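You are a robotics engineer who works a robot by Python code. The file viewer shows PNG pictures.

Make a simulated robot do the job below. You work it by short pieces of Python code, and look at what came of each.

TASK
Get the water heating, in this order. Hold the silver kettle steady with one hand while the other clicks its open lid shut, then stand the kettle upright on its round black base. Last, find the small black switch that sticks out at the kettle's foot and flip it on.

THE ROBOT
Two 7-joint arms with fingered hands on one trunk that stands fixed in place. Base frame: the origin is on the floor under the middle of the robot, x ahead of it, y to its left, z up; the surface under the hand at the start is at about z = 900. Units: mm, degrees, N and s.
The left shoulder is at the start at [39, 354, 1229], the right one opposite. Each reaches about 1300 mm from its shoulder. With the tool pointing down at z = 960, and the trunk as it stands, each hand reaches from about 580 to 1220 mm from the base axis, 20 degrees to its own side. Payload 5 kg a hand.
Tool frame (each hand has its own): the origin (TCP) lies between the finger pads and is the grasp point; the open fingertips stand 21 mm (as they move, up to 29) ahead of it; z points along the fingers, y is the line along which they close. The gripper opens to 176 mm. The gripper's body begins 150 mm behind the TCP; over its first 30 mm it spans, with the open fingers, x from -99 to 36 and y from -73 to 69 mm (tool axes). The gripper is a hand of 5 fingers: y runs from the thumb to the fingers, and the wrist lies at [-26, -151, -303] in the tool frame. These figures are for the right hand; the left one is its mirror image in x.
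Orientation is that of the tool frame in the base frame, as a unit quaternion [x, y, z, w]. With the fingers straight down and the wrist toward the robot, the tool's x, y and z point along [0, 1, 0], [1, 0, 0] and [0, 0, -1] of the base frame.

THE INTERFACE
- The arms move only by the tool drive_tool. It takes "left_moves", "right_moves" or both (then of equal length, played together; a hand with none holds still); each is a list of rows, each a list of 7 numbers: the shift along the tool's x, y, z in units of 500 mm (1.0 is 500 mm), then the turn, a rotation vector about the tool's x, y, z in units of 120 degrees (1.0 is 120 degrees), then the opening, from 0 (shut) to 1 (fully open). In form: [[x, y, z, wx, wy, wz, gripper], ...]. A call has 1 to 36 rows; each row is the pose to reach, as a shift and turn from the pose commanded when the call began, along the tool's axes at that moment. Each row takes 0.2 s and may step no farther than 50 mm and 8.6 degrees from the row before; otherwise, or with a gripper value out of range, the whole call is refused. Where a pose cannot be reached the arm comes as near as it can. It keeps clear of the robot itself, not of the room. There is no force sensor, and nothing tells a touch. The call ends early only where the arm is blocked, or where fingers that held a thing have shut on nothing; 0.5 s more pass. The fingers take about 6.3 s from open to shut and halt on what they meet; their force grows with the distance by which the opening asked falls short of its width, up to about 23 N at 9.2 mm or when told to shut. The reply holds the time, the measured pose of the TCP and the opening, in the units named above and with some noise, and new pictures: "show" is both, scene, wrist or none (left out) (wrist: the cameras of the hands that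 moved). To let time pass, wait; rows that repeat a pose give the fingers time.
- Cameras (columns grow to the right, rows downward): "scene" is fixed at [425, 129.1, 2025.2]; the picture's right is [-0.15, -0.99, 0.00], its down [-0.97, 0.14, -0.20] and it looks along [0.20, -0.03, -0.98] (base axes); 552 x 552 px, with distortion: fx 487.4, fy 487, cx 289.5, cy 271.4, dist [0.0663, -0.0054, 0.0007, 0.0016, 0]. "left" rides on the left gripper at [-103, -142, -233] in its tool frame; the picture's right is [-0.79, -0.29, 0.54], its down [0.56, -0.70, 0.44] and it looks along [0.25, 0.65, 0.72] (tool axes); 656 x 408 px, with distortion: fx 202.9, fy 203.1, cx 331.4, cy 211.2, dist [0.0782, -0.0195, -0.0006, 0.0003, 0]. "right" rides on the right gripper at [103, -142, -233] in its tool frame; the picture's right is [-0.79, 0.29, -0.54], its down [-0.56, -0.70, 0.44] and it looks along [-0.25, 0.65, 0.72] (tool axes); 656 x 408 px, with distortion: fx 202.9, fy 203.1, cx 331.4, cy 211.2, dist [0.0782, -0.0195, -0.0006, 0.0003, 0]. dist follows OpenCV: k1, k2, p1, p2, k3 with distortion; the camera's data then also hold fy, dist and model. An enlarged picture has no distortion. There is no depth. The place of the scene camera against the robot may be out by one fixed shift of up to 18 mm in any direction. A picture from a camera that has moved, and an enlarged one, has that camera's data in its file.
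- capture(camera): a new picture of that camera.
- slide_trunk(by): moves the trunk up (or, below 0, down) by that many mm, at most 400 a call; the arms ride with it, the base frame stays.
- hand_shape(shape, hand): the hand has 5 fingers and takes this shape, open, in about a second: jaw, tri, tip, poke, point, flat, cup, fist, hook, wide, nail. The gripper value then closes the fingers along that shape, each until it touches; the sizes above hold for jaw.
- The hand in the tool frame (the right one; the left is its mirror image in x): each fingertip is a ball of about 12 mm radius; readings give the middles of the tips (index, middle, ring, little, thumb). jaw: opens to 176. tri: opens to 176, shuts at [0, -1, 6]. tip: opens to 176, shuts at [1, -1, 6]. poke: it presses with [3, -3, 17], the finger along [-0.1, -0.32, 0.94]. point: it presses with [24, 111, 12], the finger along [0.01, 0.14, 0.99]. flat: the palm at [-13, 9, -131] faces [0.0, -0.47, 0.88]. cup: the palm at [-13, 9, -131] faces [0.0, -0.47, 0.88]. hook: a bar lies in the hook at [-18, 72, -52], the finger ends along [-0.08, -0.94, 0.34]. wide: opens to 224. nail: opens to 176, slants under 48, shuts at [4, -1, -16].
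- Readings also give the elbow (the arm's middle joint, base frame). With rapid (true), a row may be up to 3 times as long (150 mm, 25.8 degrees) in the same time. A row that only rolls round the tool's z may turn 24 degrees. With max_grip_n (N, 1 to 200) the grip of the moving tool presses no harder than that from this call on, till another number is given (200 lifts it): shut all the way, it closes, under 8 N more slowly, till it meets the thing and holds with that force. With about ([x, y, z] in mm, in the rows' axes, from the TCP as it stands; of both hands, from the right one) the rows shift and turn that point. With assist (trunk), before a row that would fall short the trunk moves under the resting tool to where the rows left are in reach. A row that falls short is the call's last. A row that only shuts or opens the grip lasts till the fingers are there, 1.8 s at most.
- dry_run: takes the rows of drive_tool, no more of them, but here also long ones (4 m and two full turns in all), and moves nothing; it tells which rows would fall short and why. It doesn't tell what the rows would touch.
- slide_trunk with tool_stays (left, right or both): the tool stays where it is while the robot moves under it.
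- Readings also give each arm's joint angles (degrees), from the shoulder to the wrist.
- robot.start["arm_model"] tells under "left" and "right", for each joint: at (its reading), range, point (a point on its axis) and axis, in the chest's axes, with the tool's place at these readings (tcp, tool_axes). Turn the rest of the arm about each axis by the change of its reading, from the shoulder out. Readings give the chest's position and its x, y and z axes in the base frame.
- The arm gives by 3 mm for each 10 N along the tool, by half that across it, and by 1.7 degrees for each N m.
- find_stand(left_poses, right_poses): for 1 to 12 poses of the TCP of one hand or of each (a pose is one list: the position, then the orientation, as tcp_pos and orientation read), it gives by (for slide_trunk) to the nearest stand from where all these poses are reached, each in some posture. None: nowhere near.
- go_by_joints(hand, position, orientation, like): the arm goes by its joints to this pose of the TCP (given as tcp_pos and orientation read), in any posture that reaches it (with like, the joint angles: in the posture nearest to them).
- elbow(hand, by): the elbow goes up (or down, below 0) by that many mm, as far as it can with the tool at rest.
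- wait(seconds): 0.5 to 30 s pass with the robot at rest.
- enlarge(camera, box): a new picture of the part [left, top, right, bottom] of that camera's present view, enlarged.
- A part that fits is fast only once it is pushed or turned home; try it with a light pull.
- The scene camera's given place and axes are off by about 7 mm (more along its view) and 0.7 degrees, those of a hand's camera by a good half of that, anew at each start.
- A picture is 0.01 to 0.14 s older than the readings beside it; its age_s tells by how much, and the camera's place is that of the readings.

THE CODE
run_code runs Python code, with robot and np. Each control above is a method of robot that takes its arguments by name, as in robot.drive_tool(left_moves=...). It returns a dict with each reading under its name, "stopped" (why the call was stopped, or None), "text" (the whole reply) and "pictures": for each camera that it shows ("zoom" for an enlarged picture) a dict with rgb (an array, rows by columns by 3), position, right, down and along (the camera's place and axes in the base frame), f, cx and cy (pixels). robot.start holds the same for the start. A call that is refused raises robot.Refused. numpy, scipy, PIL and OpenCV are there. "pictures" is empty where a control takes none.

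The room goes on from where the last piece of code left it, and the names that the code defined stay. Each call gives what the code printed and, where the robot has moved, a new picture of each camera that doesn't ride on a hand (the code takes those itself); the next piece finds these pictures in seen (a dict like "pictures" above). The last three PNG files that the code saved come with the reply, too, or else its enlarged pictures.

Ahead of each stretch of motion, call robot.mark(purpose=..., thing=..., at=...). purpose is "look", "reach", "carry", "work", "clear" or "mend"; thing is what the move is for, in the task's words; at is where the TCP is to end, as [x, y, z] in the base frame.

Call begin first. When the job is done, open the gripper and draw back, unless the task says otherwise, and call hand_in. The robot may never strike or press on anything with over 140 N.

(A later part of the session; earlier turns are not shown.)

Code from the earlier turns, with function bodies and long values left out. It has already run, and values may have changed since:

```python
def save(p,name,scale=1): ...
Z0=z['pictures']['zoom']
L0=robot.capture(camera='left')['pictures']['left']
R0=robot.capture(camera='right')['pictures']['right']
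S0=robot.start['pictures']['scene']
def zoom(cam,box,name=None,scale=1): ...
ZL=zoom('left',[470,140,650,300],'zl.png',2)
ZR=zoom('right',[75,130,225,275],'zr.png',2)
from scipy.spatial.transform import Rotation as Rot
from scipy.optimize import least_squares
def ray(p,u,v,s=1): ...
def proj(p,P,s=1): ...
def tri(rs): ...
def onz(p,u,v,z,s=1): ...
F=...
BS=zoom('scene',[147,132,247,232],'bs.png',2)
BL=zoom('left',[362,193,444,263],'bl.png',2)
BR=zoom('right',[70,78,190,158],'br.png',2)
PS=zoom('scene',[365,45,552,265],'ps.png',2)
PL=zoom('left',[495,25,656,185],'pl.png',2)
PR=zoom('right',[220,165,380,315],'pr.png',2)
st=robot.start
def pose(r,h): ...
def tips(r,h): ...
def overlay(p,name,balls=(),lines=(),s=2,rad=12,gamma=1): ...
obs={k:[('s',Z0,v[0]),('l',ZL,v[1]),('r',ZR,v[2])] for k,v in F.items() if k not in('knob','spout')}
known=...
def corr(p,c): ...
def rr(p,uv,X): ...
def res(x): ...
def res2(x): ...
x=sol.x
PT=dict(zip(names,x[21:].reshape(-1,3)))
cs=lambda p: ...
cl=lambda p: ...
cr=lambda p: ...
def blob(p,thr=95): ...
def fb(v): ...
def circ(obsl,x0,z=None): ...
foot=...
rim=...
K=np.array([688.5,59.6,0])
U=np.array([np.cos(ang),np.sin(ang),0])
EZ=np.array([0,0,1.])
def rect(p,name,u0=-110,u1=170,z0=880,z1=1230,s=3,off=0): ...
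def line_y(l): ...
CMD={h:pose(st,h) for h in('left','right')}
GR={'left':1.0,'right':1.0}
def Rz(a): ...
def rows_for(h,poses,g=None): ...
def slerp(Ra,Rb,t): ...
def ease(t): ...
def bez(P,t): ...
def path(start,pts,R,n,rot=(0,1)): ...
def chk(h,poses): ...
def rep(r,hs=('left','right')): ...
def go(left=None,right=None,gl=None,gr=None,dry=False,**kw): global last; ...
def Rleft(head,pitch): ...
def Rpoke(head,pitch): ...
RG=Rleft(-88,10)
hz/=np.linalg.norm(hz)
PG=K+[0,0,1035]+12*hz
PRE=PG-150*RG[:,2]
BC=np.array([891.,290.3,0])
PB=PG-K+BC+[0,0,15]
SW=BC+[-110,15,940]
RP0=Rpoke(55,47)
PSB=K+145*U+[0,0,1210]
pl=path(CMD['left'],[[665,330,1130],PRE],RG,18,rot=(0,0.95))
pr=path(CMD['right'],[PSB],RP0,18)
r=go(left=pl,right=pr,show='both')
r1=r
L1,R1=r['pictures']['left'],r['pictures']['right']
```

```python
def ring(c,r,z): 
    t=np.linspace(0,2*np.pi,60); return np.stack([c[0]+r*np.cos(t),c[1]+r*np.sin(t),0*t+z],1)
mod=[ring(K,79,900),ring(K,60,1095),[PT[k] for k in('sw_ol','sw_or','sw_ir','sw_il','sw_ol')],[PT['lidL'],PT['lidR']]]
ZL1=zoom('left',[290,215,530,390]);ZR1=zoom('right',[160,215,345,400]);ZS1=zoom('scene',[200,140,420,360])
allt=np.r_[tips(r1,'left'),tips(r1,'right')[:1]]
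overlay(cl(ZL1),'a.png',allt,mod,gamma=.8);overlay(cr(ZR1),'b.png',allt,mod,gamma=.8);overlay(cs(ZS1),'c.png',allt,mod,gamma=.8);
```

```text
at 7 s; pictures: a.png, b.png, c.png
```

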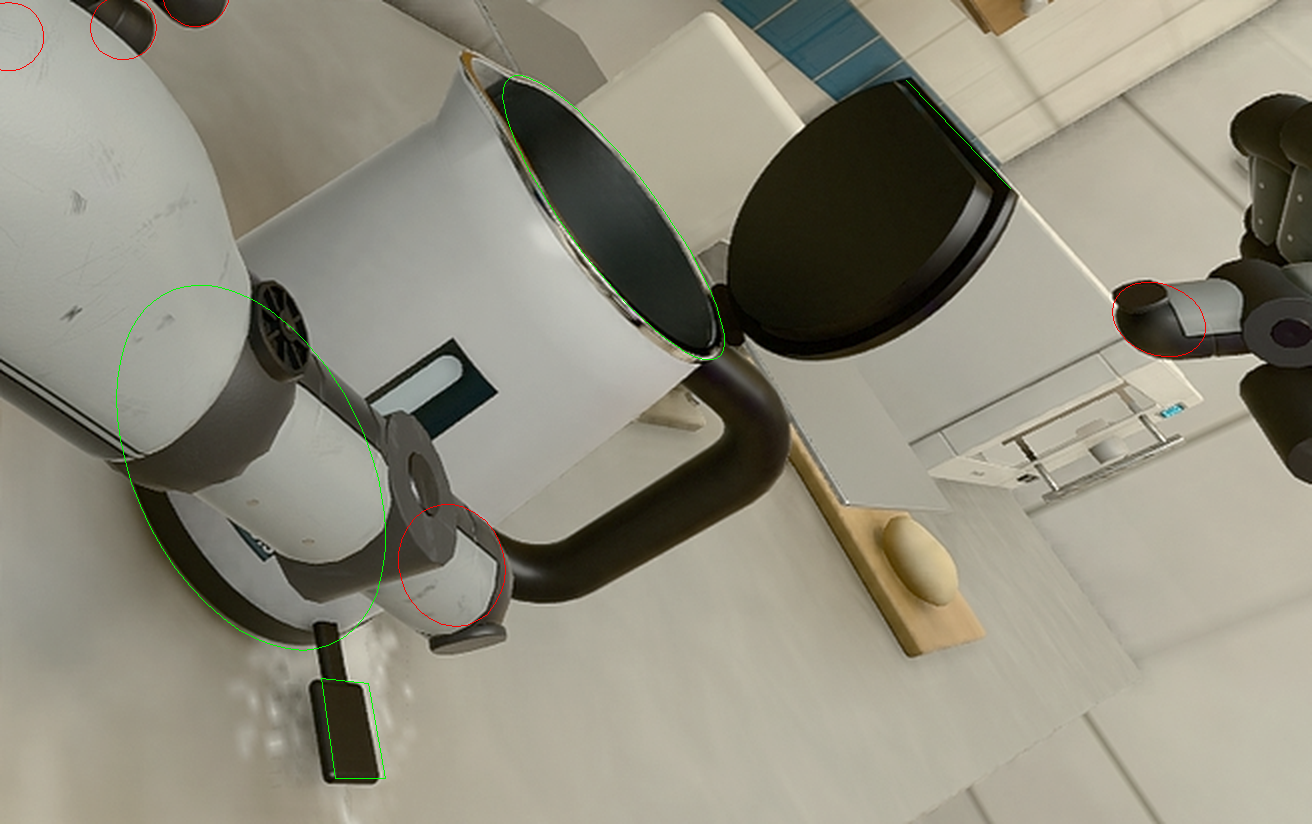

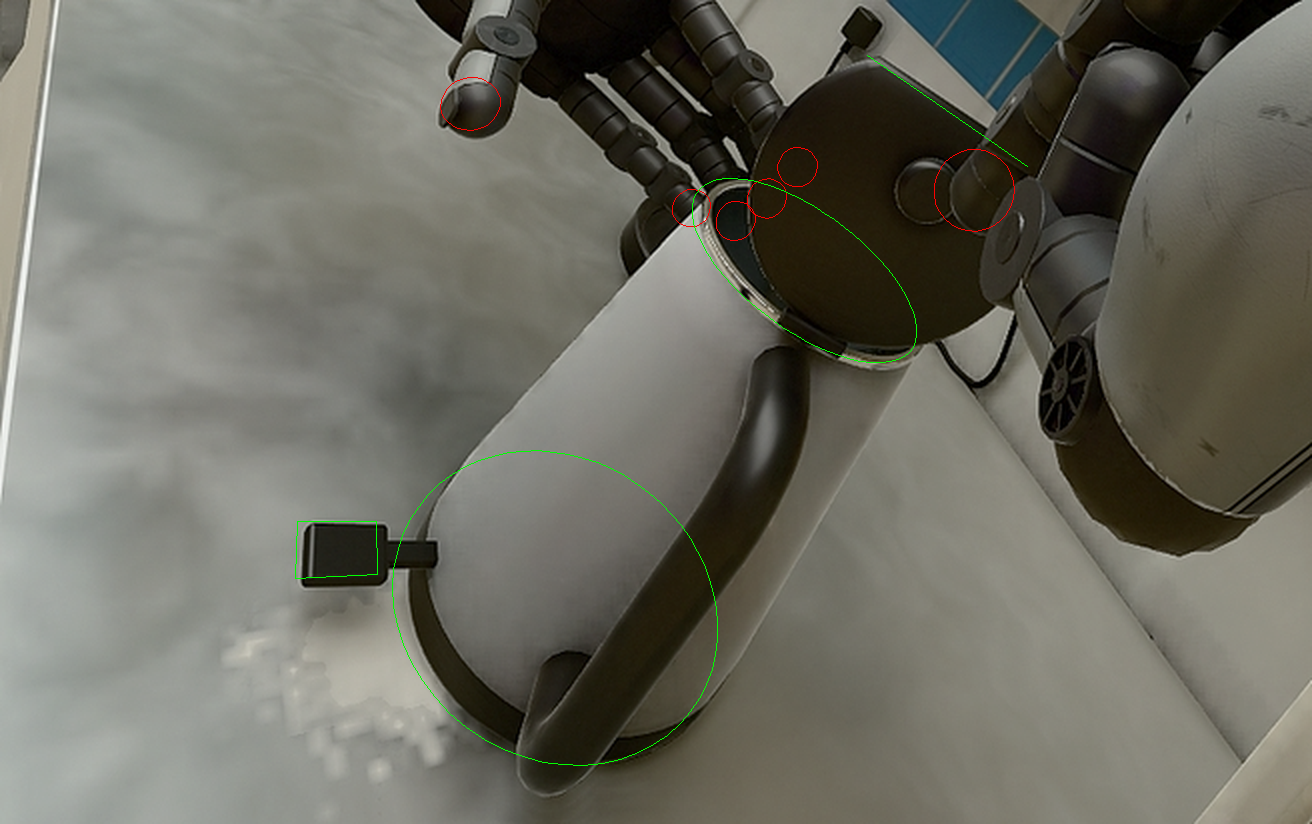

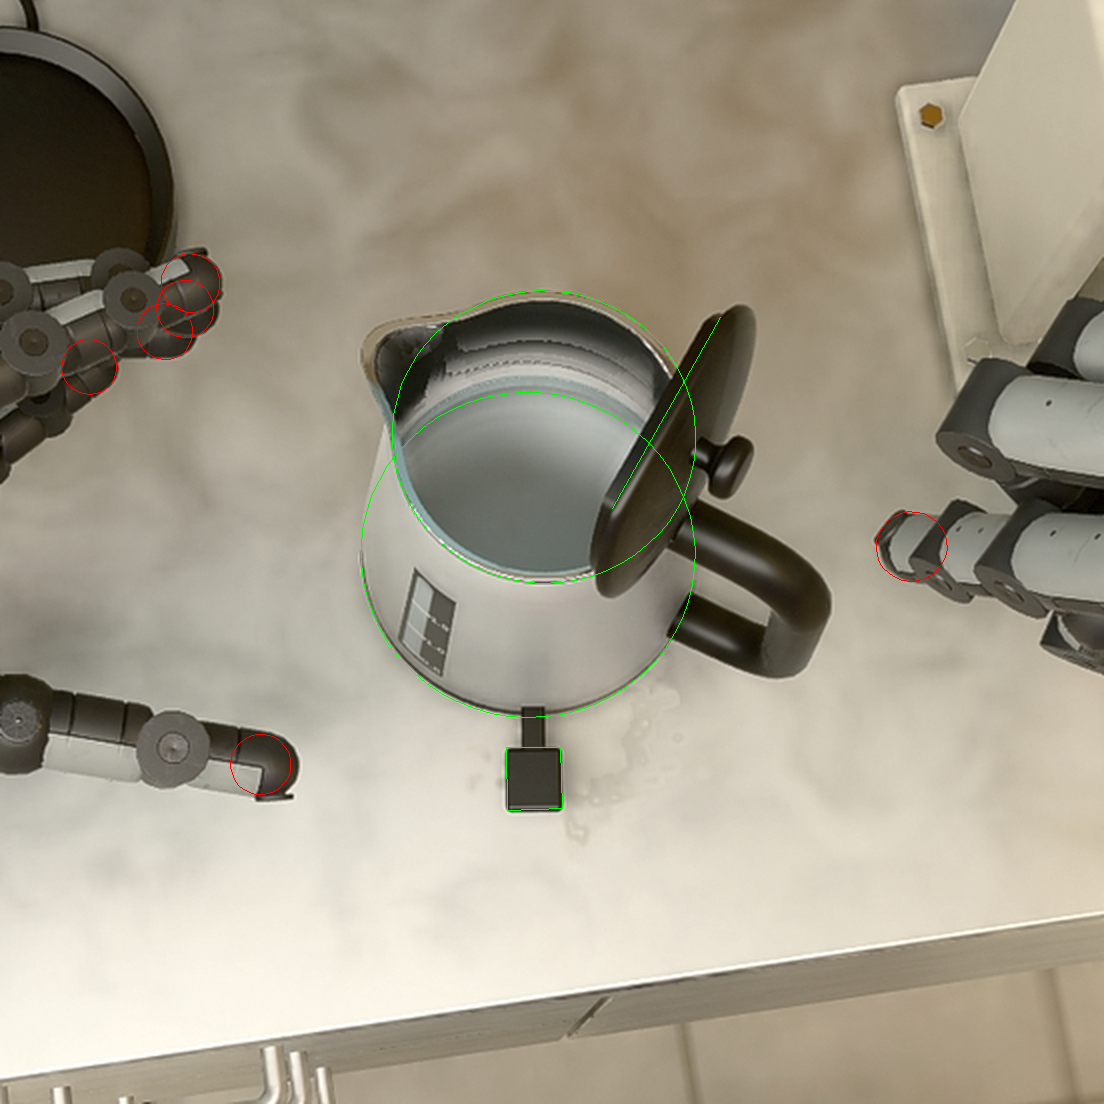

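```python
obs['st_l']+=[('l',ZL1,(316,622)),('r',ZR1,(436,540))];obs['st_r']+=[('l',ZL1,(336,623)),('r',ZR1,(438,564))]
obs['sw_il']+=[('l',ZL1,(313,680)),('r',ZR1,(386,524))];obs['sw_ir']+=[('l',ZL1,(364,683)),('r',ZR1,(387,580))]
obs['sw_ol']+=[('l',ZL1,(328,781)),('r',ZR1,(306,523))];obs['sw_or']+=[('l',ZL1,(381,781)),('r',ZR1,(304,582))]
obs['knob']=[('s',Z0,F['knob'][0]),('l',ZL,F['knob'][1]),('r',ZR,F['knob'][2]),('r',ZR1,(928,192))]
obs['spout']=[('s',Z0,F['spout'][0]),('l',ZL,F['spout'][1]),('r',ZR,F['spout'][2]),('l',ZL1,(463,56))]
obs['t3']+=[('l',ZL1,(848,502))]
known+=[('s',ZS1,(193,282),allt[0]),('s',ZS1,(910,547),allt[5]),('l',ZL1,(1157,320),allt[5])]
names=list(obs); X0=np.array([tri([ray(p,*uv,2) for _,p,uv in obs[k]])[0] for k in names])
def res3(x): return np.r_[res(x),(x[20]-900)/3,x[19]/0.001]
sol=least_squares(res3,np.r_[x[:21],X0.ravel()],loss='soft_l1'); x=sol.x; CC={'scene':x[:6],'left':x[6:12],'right':x[12:18]}; print(CC,x[18:21],sol.cost)
PT.update(zip(names,x[21:].reshape(-1,3)));print(PT)
def re(l,ps): return [(f(p),pts) for (_,pts),f,p in zip(l,(cs,cl,cr),ps)]
print('foot',circ(re(foot,(Z0,ZL,ZR))+[(cl(ZL1),[(135,495),(175,568),(235,625),(300,645)]),(cr(ZR1),[(408,600),(425,665),(470,718),(512,744)])],[690,60,77,900]))
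print('rim',circ(re(rim,(Z0,ZL))+[(cl(ZL1),[(620,160),(700,262),(705,361),(640,325)]),(cr(ZR1),[(735,180),(702,225),(745,298),(880,369)])],[690,60,60,1090]))
print('base inner',circ([(cs(BS),[(187,560),(560,202),(915,540),(550,891),(300,290),(810,290)]),(cl(BL),[(386,430),(670,176),(905,390),(620,654)]),(cr(BR),[(244,360),(520,195),(1032,480),(800,249)])],[880,300,80,915]))
print('hinge',tri([ray(cr(ZR),722,425,2),ray(cr(ZR1),813,335,2),ray(cl(ZL1),728,313,2)]))
```

```text
{'scene': array([-8.85,  7.48, -0.06,  0.1 ,  0.07,  0.16]), 'left': array([-0.41, -0.29, -3.38,  0.1 , -0.02,  0.1 ]), 'right': array([-3.32, -1.93,  6.89,  0.01,  0.3 ,  0.11])} [1131.53    0.    897.83] 31.971348014949346
{'sw_ol': array([567.93,  90.32, 922.66]), 'sw_or': array([564.6 ,  65.43, 923.3 ]), 'sw_il': array([596.26,  86.12, 923.22]), 'sw_ir': array([592.66,  61.47, 923.97]), 'st_l': array([614.21,  76.41, 922.89]), 'st_r': array([612.78,  65.69, 922.73]), 'b1': array([ 871.41, -163.18,  919.59]), 'b2': array([ 750.73, -162.11,  921.19]), 't1': array([1060.13, -200.93, 1004.42]), 't2': array([1058.93, -404.39, 1005.6 ]), 't3': array([ 612.82, -198.25, 1043.61]), 'p1': array([1131.3 ,  158.66, 1021.  ]), 'th': array([595.12, 554.48, 890.35]), 'lidL': array([ 628.63,   49.14, 1200.74]), 'lidR': array([ 692.36,   -0.08, 1199.02]), 'knob': array([ 642.09,   -0.16, 1177.11]), 'spout': array([ 738.63,  124.37, 1095.71])}
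foot (array([690.8 ,  60.15,  78.97, 902.31]), np.float64(0.6757416237935523))
rim (array([ 690.13,   60.58,   59.76, 1093.96]), np.float64(2.320972006959584))
base inner (array([894.61, 291.47,  79.37, 915.54]), np.float64(0.7543412567264756))
hinge (array([ 652.49,   10.95, 1098.53]), [1.3, 1.1, 0.5])
at 7 s; pictures: none, as the robot has not moved
```

```python
K=np.array([690.4,60.4,0]); BC=np.array([894.2,291.2,0])
for h in CMD: CMD[h]=(pose(r1,h)[0],CMD[h][1])
RG=Rleft(-88,6); PG=K+[0,0,1042]-3*hz
robot.mark(purpose='reach',thing='silver kettle',at=[float(v) for v in PG])
pl=path(CMD['left'],[PG],RG,9)
g=[1]*6+[0.97,0.94,0.91]
r=go(left=pl+[pl[-1]],gl=g+[0.0],show='both'); r2=r
L2=r['pictures']['left']
ZS2=zoom('scene',[215,165,385,335],'c.png',2);ZR2=zoom('right',[160,200,360,400],'b.png',2);ZL2=zoom('left',[260,130,500,350],'a.png',2)
```

```text
t 11.2 stopped None chest [36.7, -1.1, 1231.1]
left [ 690.5   62.6 1041.1] err [ 0.2 -0.8 -0.9] rot [ 0.25 -0.37 -0.24] open 120.8 
  q [31.5, 46.2, -37.4, 125.2, 50.1, -23.8, 91.4] elbow [231.4, 698.0, 923.8] 
  tips [[-10.4, 69.7, 7.8], [18.6, 73.6, 7.2], [47.5, 76.2, 1.1], [73.9, 72.8, -21.2], [-0.1, -76.2, 4.8]]
at 11 s; pictures: scene, c.png, b.png, a.png
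```

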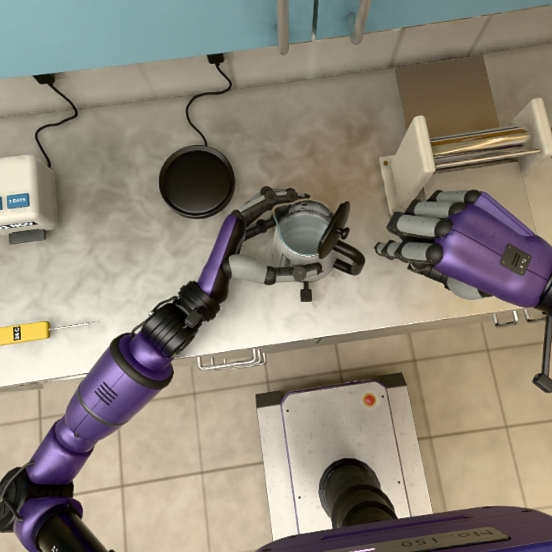

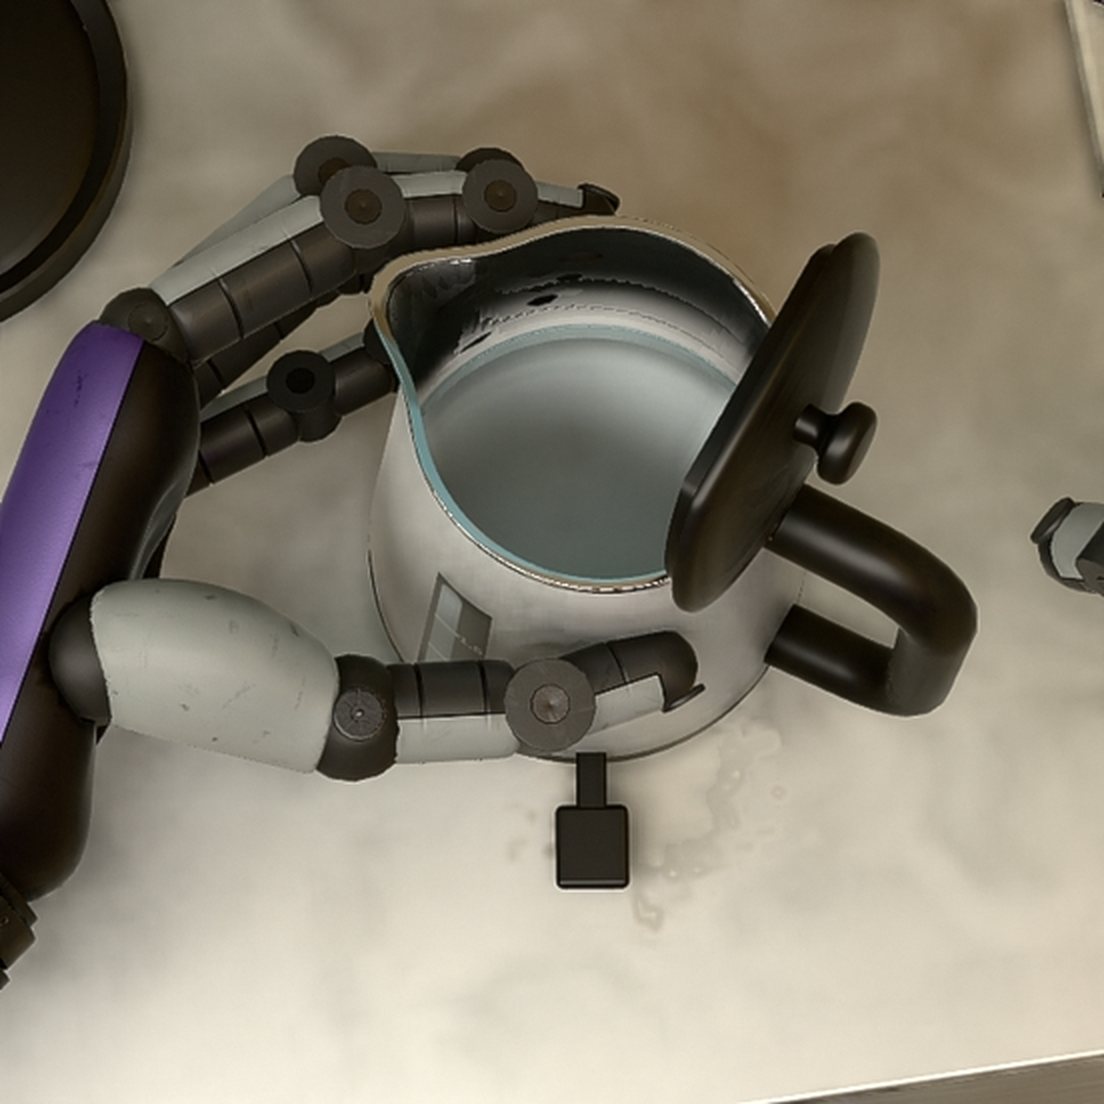

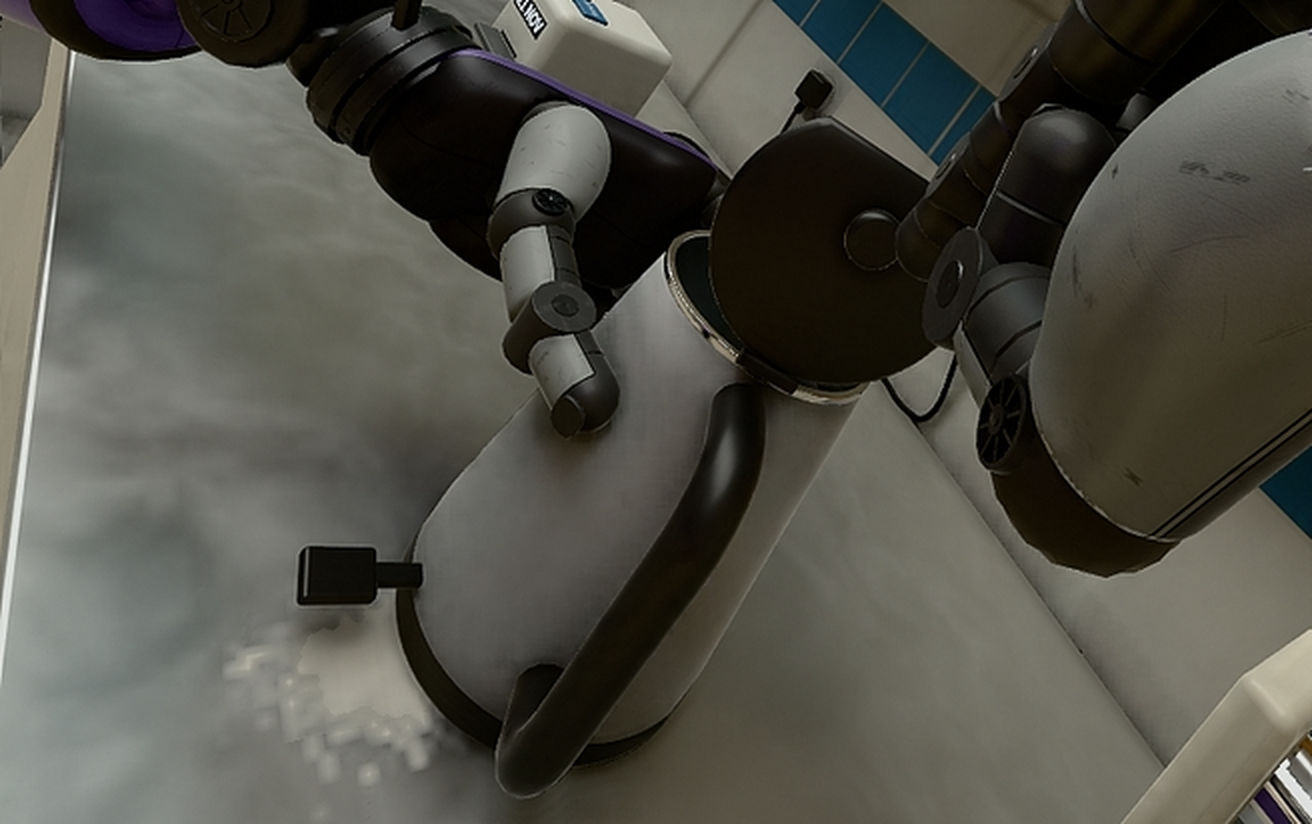

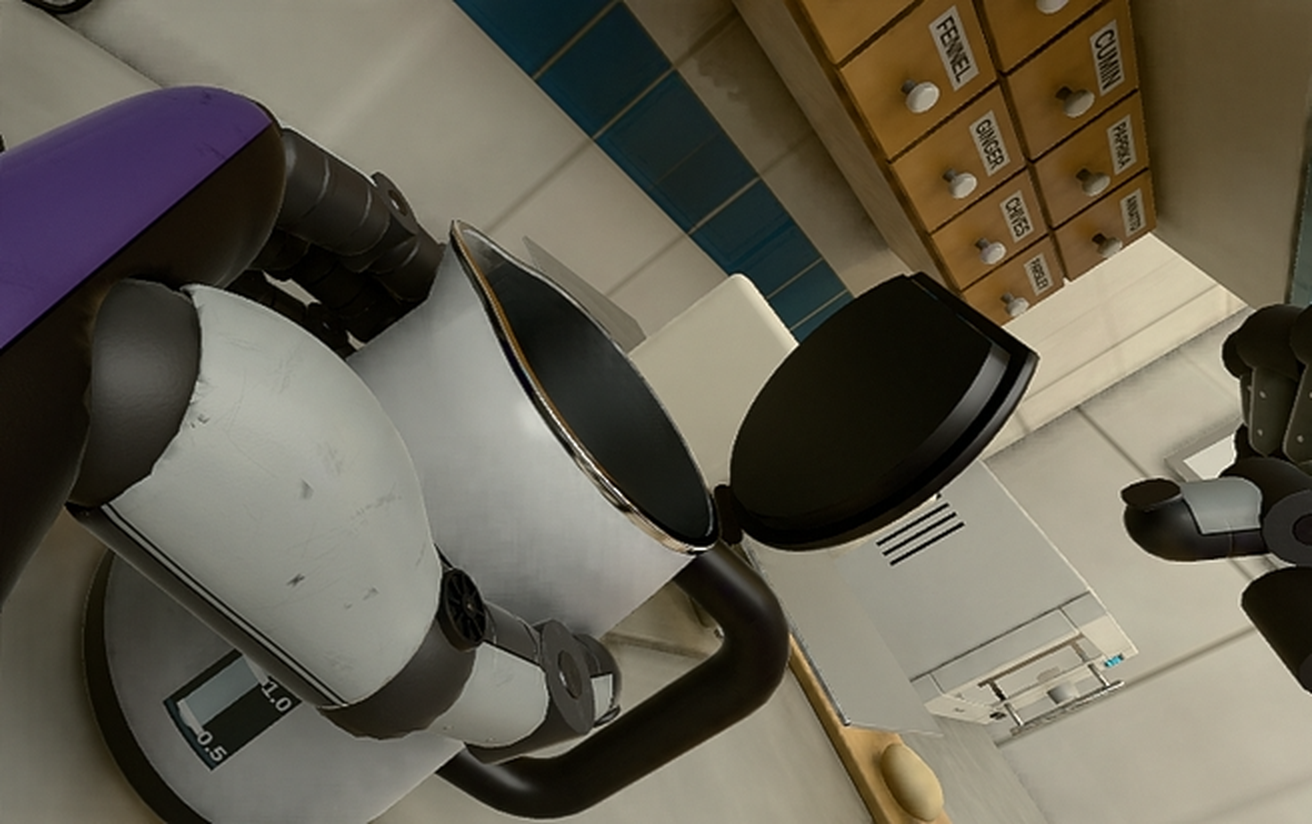

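```python
ang=np.radians(-127.5); U=np.array([np.cos(ang),np.sin(ang),0]); V=np.cross(EZ,U)
def lidfit(l):
    def f(v):
        th=np.radians(v[3]); n=np.sin(th)*U+np.cos(th)*EZ; c=K+v[0]*U+v[1]*EZ+v[4]*V; out=[]
        for p,pts in l:
            for uv in pts:
                o,d=ray(p,*uv,2); P=o+d*((c-o)@n)/(d@n); out.append(np.linalg.norm(P-c)-v[2])
        return out+[v[4]/2]
    s=least_squares(f,[50,1160,60,75,0],loss='soft_l1'); return s.x,np.std(s.fun)
print(lidfit([(cr(ZR),[(412,290),(440,360),(520,405),(650,425),(800,402),(900,345),(940,270),(915,208)]),(cr(ZR2),[(709,250),(725,185),(770,137),(730,335),(850,383),(920,358)])]))
print(lidfit([(cl(ZL2),[(730,470),(745,410),(790,352),(850,303),(897,276),(993,345),(975,385),(930,437)]),(cl(ZL1),[(975,180),(728,260),(750,185),(810,120),(930,250)]),(cl(ZL),[(763,150),(770,270),(790,385),(812,305)])]))
print('plug corner L',tri([ray(cl(ZL2),993,345,2),ray(cl(ZL1),975,180,2),ray(cl(ZL),812,305,2)]))
kn,e=tri([ray(cs(ZS2),860,446,2),ray(cr(ZR2),873,240,2)]); print('knob',kn,e,(kn-K)@U,(kn-K)@V)
print(onz(cs(ZS2),577,753,922.8,2),onz(cs(Z0),448,883,922.8,2))
```

```text
(array([  53.02, 1159.75,   59.11,   80.64,   -0.61]), np.float64(0.4889846294324032))
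(array([  37.24, 1160.23,   46.93, -272.16,  -13.7 ]), np.float64(7.760681671696604))
plug corner L (array([ 636.23,   51.  , 1194.23]), [0.9, 1.0, 0.2])
knob [ 642.54   -0.23 1176.83] [0.1, 0.1] 77.23243674675116 -1.0623652791087628
[613.82  76.1  922.8 ] [613.81  76.35 922.8 ]
at 11 s; pictures: none, as the robot has not moved
```

```python
TIP=np.array([4.1,0.6,5.7]); H=K+62.3*U+1098.3*EZ-0.7*V
def tipc(th):
    t=np.radians(th); return H+74.5*(-np.cos(t)*U+np.sin(t)*EZ)+40.4*(np.sin(t)*U+np.cos(t)*EZ)
def at_tip(c,R): return (c-R@TIP,R)
CMD['right']=(pose(r2,'right')[0],CMD['right'][1])
c0=CMD['right'][0]+RP0@TIP
cs_=[bez([c0,tipc(80)+22*U,tipc(80)],t) for t in(0.15,0.42,0.73,1)]
pr=[at_tip(c,RP0) for c in cs_]
ths=[73,65,57,49,41,33,26,19,13,8,4,1]
for th in ths: pr.append(at_tip(tipc(th),Rpoke(55,47+15*(80-th)/79)))
RP1=pr[-1][1]; cE=tipc(0)
for z in(1137,1134,1131): pr.append(at_tip(np.r_[cE[:2],z],RP1))
print(chk('right',pr),cE)
d=robot.dry_run(right_moves=rows_for('right',pr)); print(d['text'][:200])
if 'every row' in d['text']:
    robot.mark(purpose='work',thing="kettle's open lid",at=[float(v) for v in pr[-1][0]])
    r=go(right=pr); r3=r; rep(r,['left'])
    ZS3=zoom('scene',[215,165,385,335],'c.png',2);ZR3=zoom('right',[180,180,420,380]);ZL3=zoom('left',[330,190,470,320])
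    overlay(cr(ZR3),'b.png',gamma=.7);overlay(cl(ZL3),'a.png',gamma=.7)
```

```text
(np.float64(19.28040411333623), np.float64(1.5189873417721556)) [ 697.27   70.51 1138.7 ]
every row is in reach
right fingertips at the last pose, as now bent (base frame): [[697.0, 71.0, 1131.0], [686.0, 21.0, 1206.0], [702.0, -6.0, 1216.0], [715.0, -24.0, 1224.0], [667.0, 41.0, 1197.0]]
t 15.5 stopped None chest [36.7, -1.1, 1230.8]
right [ 698.3   66.1 1140.1] err [-0.49  0.57  4.35] rot [ 0.28 -0.37  0.04] open 0.0 
  q [84.1, 32.9, -63.7, 120.0, 57.9, -55.2, 34.6] elbow [473.7, -596.1, 1165.7] 
  tips [[3.5, 2.7, 6.0], [-15.9, -6.0, -81.8], [-43.7, -13.1, -97.6], [-65.5, -15.1, -108.2], [10.7, -5.2, -71.4]]
t 15.5 stopped None chest [36.7, -1.1, 1230.8]
left [ 690.7   62.7 1041.4] err [ 0.4 -0.7 -0.6] rot [ 0.14 -0.26 -0.24] open 121.0 
  q [31.7, 46.3, -37.5, 125.3, 50.1, -23.9, 91.8] elbow [231.4, 701.4, 920.5] 
  tips [[-10.4, 69.7, 7.8], [18.6, 73.6, 7.2], [47.4, 76.2, 0.2], [73.9, 72.8, -21.2], [-0.6, -75.7, 5.0]]
at 15 s; pictures: scene, c.png, b.png, a.png
```

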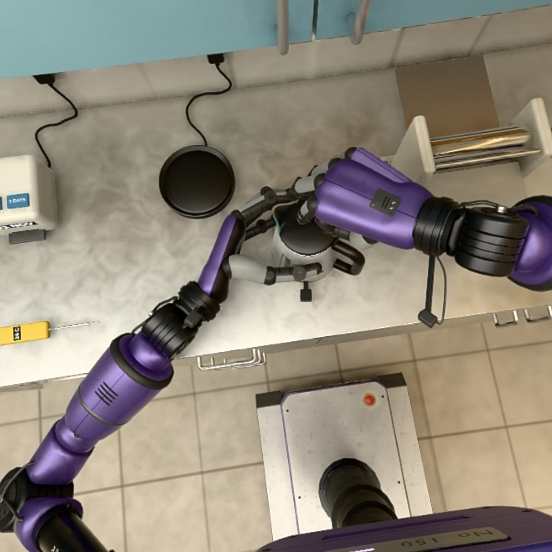

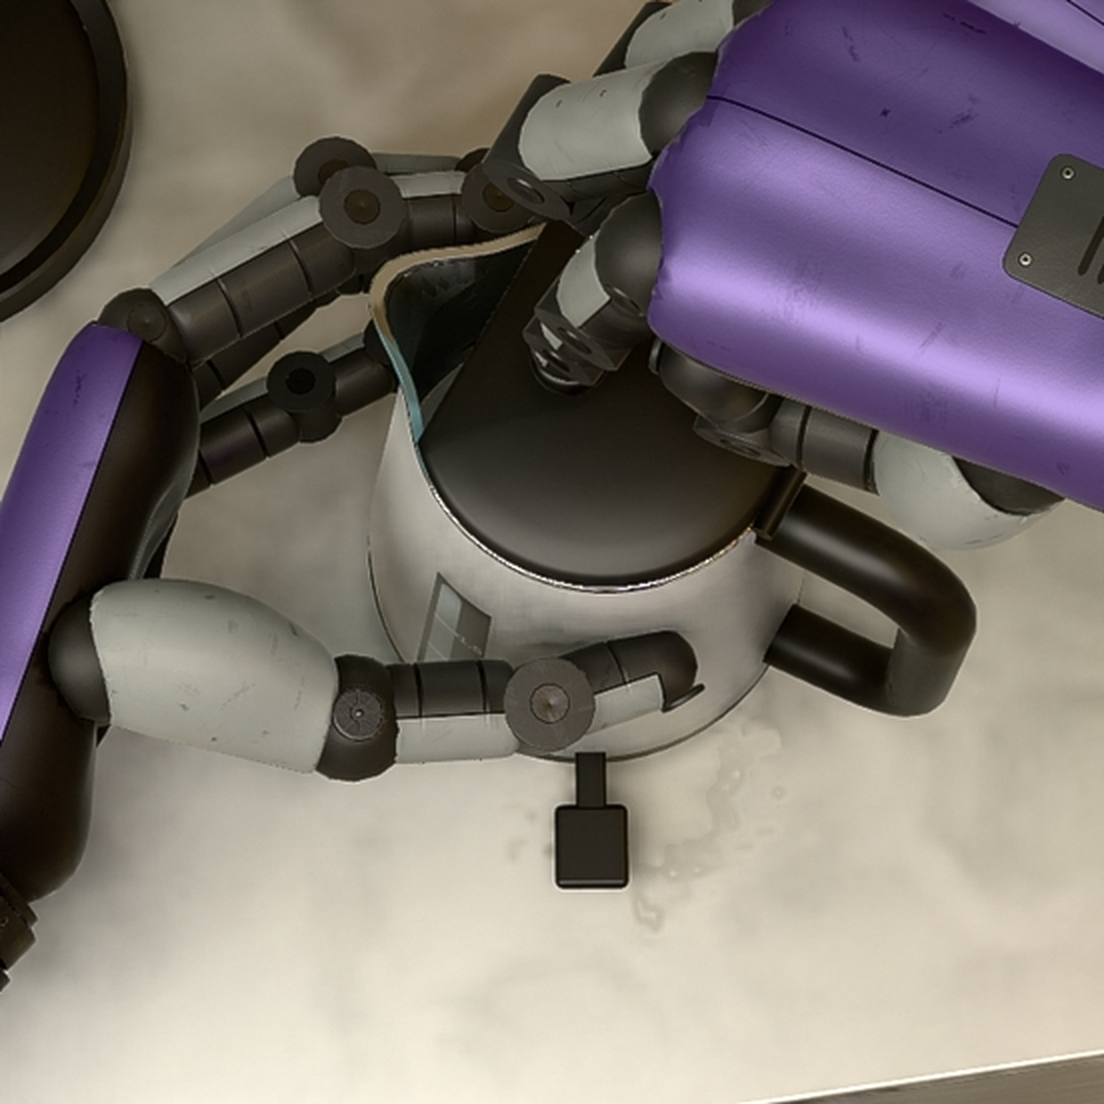

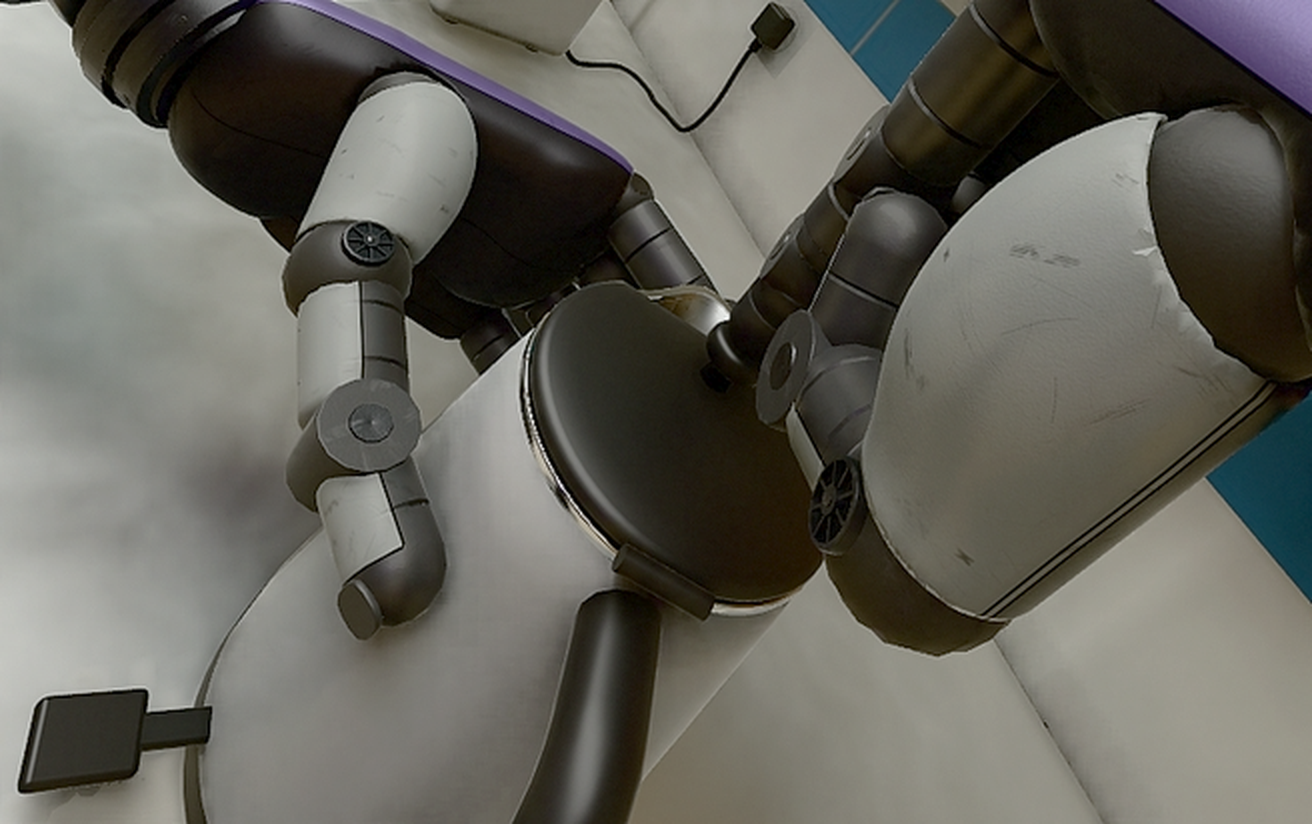

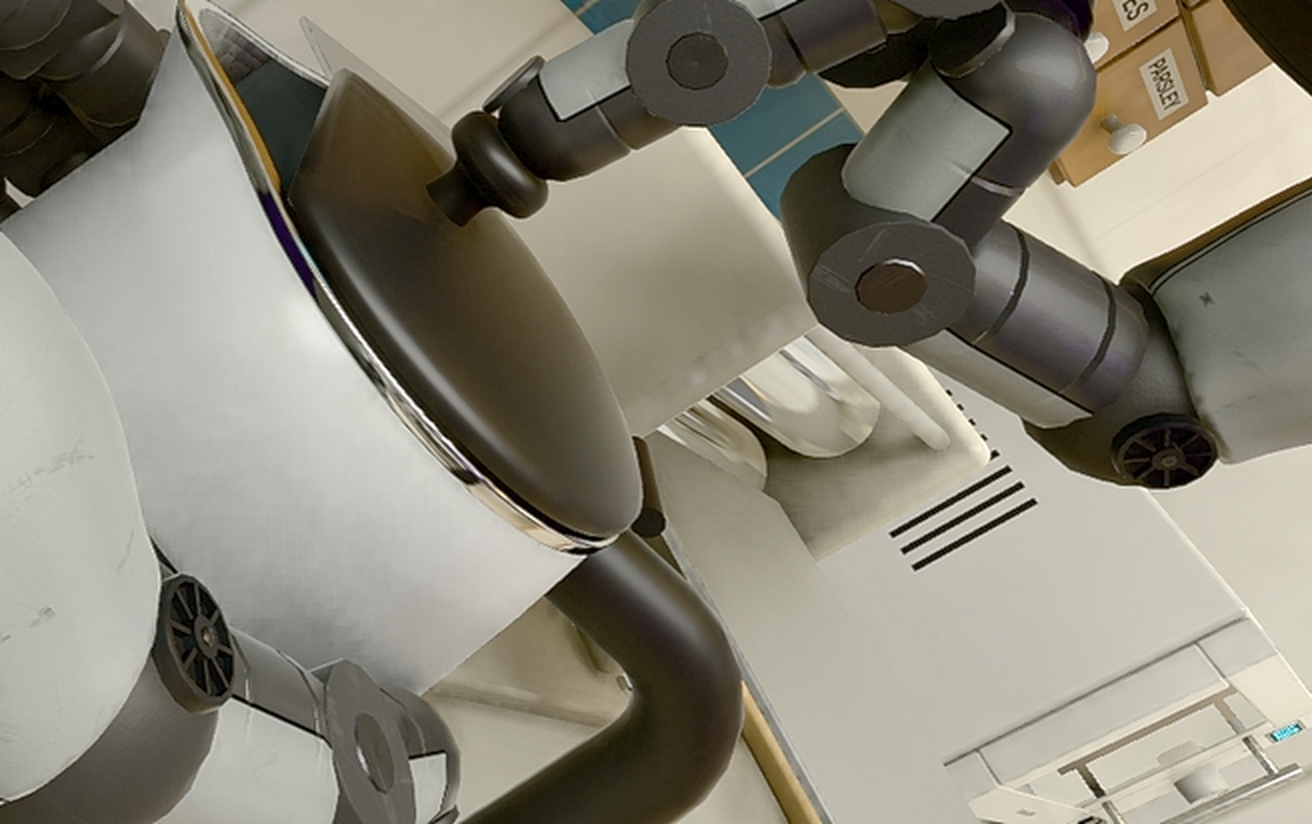

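```python
PSB2=np.array([655.,10,1215]); RP2=Rpoke(48,60)
robot.mark(purpose='clear',thing="kettle's lid",at=[float(v) for v in PSB2])
pr=path(CMD['right'],[CMD['right'][0]+[0,0,60],PSB2],RP2,7,rot=(0.2,1))
r=go(right=pr); r4=r
ZL4=zoom('left',[330,190,470,320]);overlay(cl(ZL4),'a.png',gamma=.7); ZS4=zoom('scene',[215,165,385,335],'c.png',2)
AM=st['arm_model']
def fk(h,q,rd):
    m=AM[h]; R=np.eye(3); t=np.zeros(3); pts=[];axs=[]
    for i in range(7):
        p=R@np.array(m['point'][i])+t; a=R@np.array(m['axis'][i]); a/=np.linalg.norm(a); pts.append(p);axs.append(a)
        Q=Rot.from_rotvec(a*np.radians(q[i]-m['at'][i])).as_matrix(); R=Q@R; t=Q@(t-p)+p
    C=np.array(rd['chest axes']).T; c=np.array(rd['chest position'])
    return C@(R@np.array(m['tcp'])+t)+c, C@R@np.array(m['tool_axes']).T, np.array(pts)@C.T+c, np.array(axs)@C.T
for rd in(st,r1,r2,r4):
    p,R,pts,ax=fk('left',rd['left_joint angles'],rd); print(p,rd['left_tcp_pos'],pts[3],rd['left_elbow'],pts[5])
def track(h,q,rd,dp,dw=np.zeros(3),n=50):
    q=np.array(q,float)
    for i in range(n):
        p,R,pts,ax=fk(h,q,rd); J=np.r_[np.cross(ax,p-pts).T/1000,ax.T]
        q+=np.degrees(np.linalg.pinv(J)@np.r_[dp/1000,dw]/n)
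    return q,fk(h,q,rd)[2][[3,5]]
print(track('left',r1['left_joint angles'],r1,pose(r2,'left')[0]-pose(r1,'left')[0],Rot.from_matrix(pose(r2,'left')[1]@pose(r1,'left')[1].T).as_rotvec()),r2['left_joint angles'])
print(track('left',r4['left_joint angles'],r4,BC-K+[0,0,16]))
```

```text
t 17.3 stopped None chest [36.9, -1.2, 1230.7]
right [ 654.9   10.6 1216.1] err [-0.1  0.6  1.1] rot [ 0.31 -0.3   0.09] open 0.0 
  q [89.1, 37.8, -58.7, 128.9, 57.7, -64.0, 45.6] elbow [452.4, -635.1, 1210.5] 
  tips [[4.2, 1.1, 6.3], [-15.9, -6.0, -81.8], [-43.7, -13.1, -97.6], [-65.5, -15.1, -108.2], [10.7, -5.2, -71.4]]
[ 648.72  371.8  1379.73] [669.0, 372.4, 1370.2] [ 384.74  697.7  1346.02] [384.2, 698.5, 1348.3] [ 493.52  397.38 1680.27]
[ 665.75  194.4  1071.01] [681.1, 196.0, 1061.1] [ 173.22  813.74 1087.95] [172.4, 815.8, 1086.5] [ 505.49  492.37 1095.21]
[ 676.29   61.45 1052.21] [690.5, 62.6, 1041.1] [230.02 697.88 921.97] [231.4, 698.0, 923.8] [ 516.3   360.51 1056.  ]
[ 675.95   61.17 1053.02] [690.8, 62.7, 1041.4] [230.84 698.4  922.66] [231.4, 701.4, 920.5] [ 516.22  360.36 1056.97]
(array([ 31.16,  46.11, -37.21, 125.32,  49.55, -23.8 ,  91.81]), array([[ 228.38,  697.41,  920.42],
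       [ 514.87,  360.39, 1054.86]])) [31.5, 46.2, -37.4, 125.2, 50.1, -23.8, 91.4]
(array([ 43.76,  48.93, -31.23,  88.84, 121.55, -35.33,  25.01]), array([[ 280.71,  716.73,  985.4 ],
       [ 718.03,  594.63, 1072.48]]))
at 17 s; pictures: scene, a.png, c.png
```

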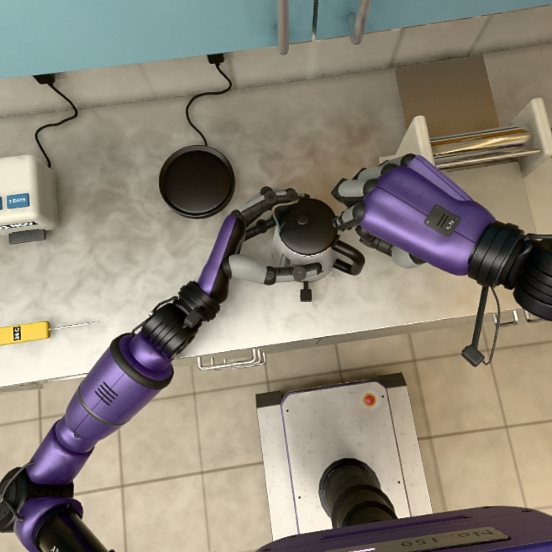

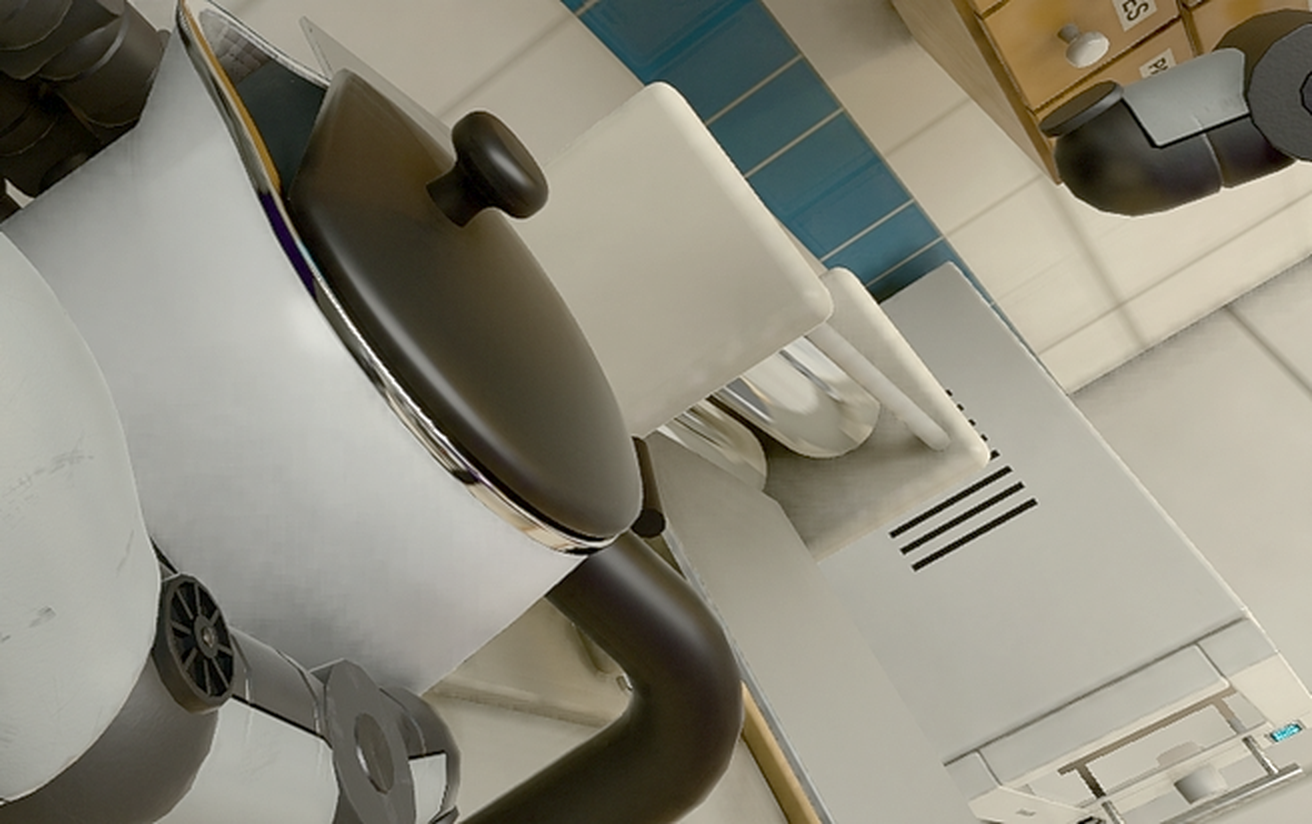

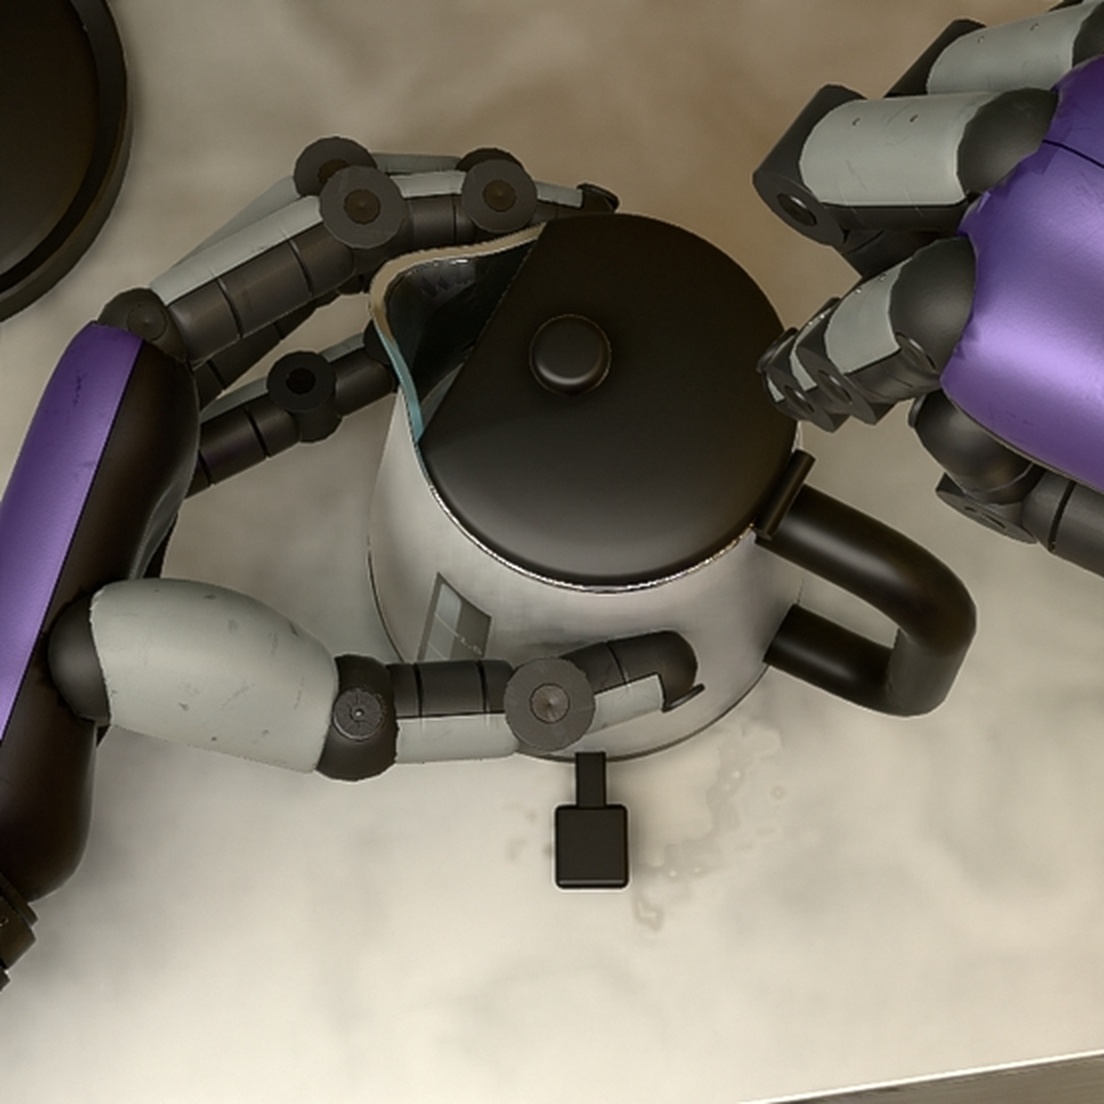

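```python
WS=zoom('scene',[0,130,130,260],'c.png',2)
for z in(900,1000,1050): print(z,[onz(cs(seen['scene']),u,v,z) for u,v in((33,155),(55,168),(57,228),(40,222),(45,241))])
print(tri([ray(cs(seen['scene']),36,156),ray(cr(ZR2),640,10,2)]),onz(cr(ZR3),565,55,900,2))
for hd in(-88,-75,-65,-55):
    dw=np.radians([0,0,hd+88]); q,e=track('left',r4['left_joint angles'],r4,BC-K+[0,0,16],dw); print(hd,q,e.ravel())
    q,e=track('left',q,r4,-160*Rleft(hd,6)[:,2]+[0,0,30]); print('   back',q,e.ravel())
print('knob',tri([ray(cs(ZS4),569,349,2),ray(cl(ZL4),514,158,2)]),'lid corners',tri([ray(cs(ZS4),420,443,2),ray(cl(ZL4),289,200,2)]),'hinge end',tri([ray(cs(ZS4),764,532,2),ray(cl(ZL4),649,522,2)]))
```

```text
900 [array([1023.39,  676.81,  900.  ]), array([982.79, 627.58, 900.  ]), array([831.06, 632.42, 900.  ]), array([851.49, 670.29, 900.  ]), array([803.22, 661.47, 900.  ])]
1000 [array([ 969.61,  628.95, 1000.  ]), array([ 932.62,  584.1 , 1000.  ]), array([ 794.39,  588.51, 1000.  ]), array([ 813.  ,  623.01, 1000.  ]), array([ 769.03,  614.97, 1000.  ])]
1050 [array([ 942.72,  605.01, 1050.  ]), array([ 907.54,  562.35, 1050.  ]), array([ 776.06,  566.55, 1050.  ]), array([ 793.76,  599.36, 1050.  ]), array([ 751.94,  591.72, 1050.  ])]
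(array([ 912.22,  606.71, 1054.05]), [26.0, 26.0]) [992.57 655.49 900.  ]
-88 [ 43.76  48.93 -31.23  88.84 121.55 -35.33  25.01] [ 280.71  716.73  985.4   718.03  594.63 1072.48]
   back [ 44.51  54.25 -22.82  78.36 130.45 -50.35  18.35] [ 260.53  749.72 1020.07  712.07  753.64 1119.28]
-75 [ 47.49  58.95 -46.16 101.36  97.92 -11.08  56.13] [ 249.3   766.88 1042.92  655.97  549.11 1073.68]
   back [ 30.32  64.6  -19.48  98.64 123.76 -26.4   31.51] [ 168.89  798.59 1042.73  614.42  702.79 1120.63]
-65 [ 31.9   48.96 -25.1  109.32  46.08 -23.4   96.63] [ 225.61  719.26  944.37  614.96  505.78 1073.16]
   back [ 31.57  77.68 -32.77 111.99  73.33  -3.79  90.2 ] [ 124.24  836.34 1132.15  547.22  650.06 1120.37]
-55 [ 25.    37.04 -14.95 115.63  25.05 -36.48 104.69] [ 214.81  646.13  864.28  581.73  457.09 1072.55]
   back [  8.99  56.39   1.   123.55  40.29 -29.09 107.23] [  97.98  769.07  958.13  490.56  586.29 1120.06]
knob (array([ 698.35,   70.56, 1123.  ]), [0.9, 0.9]) lid corners (array([ 684.59,  118.04, 1095.4 ]), [0.5, 0.5]) hinge end (array([ 641.66,   19.86, 1097.13]), [0.2, 0.2])
at 17 s; pictures: c.png
```

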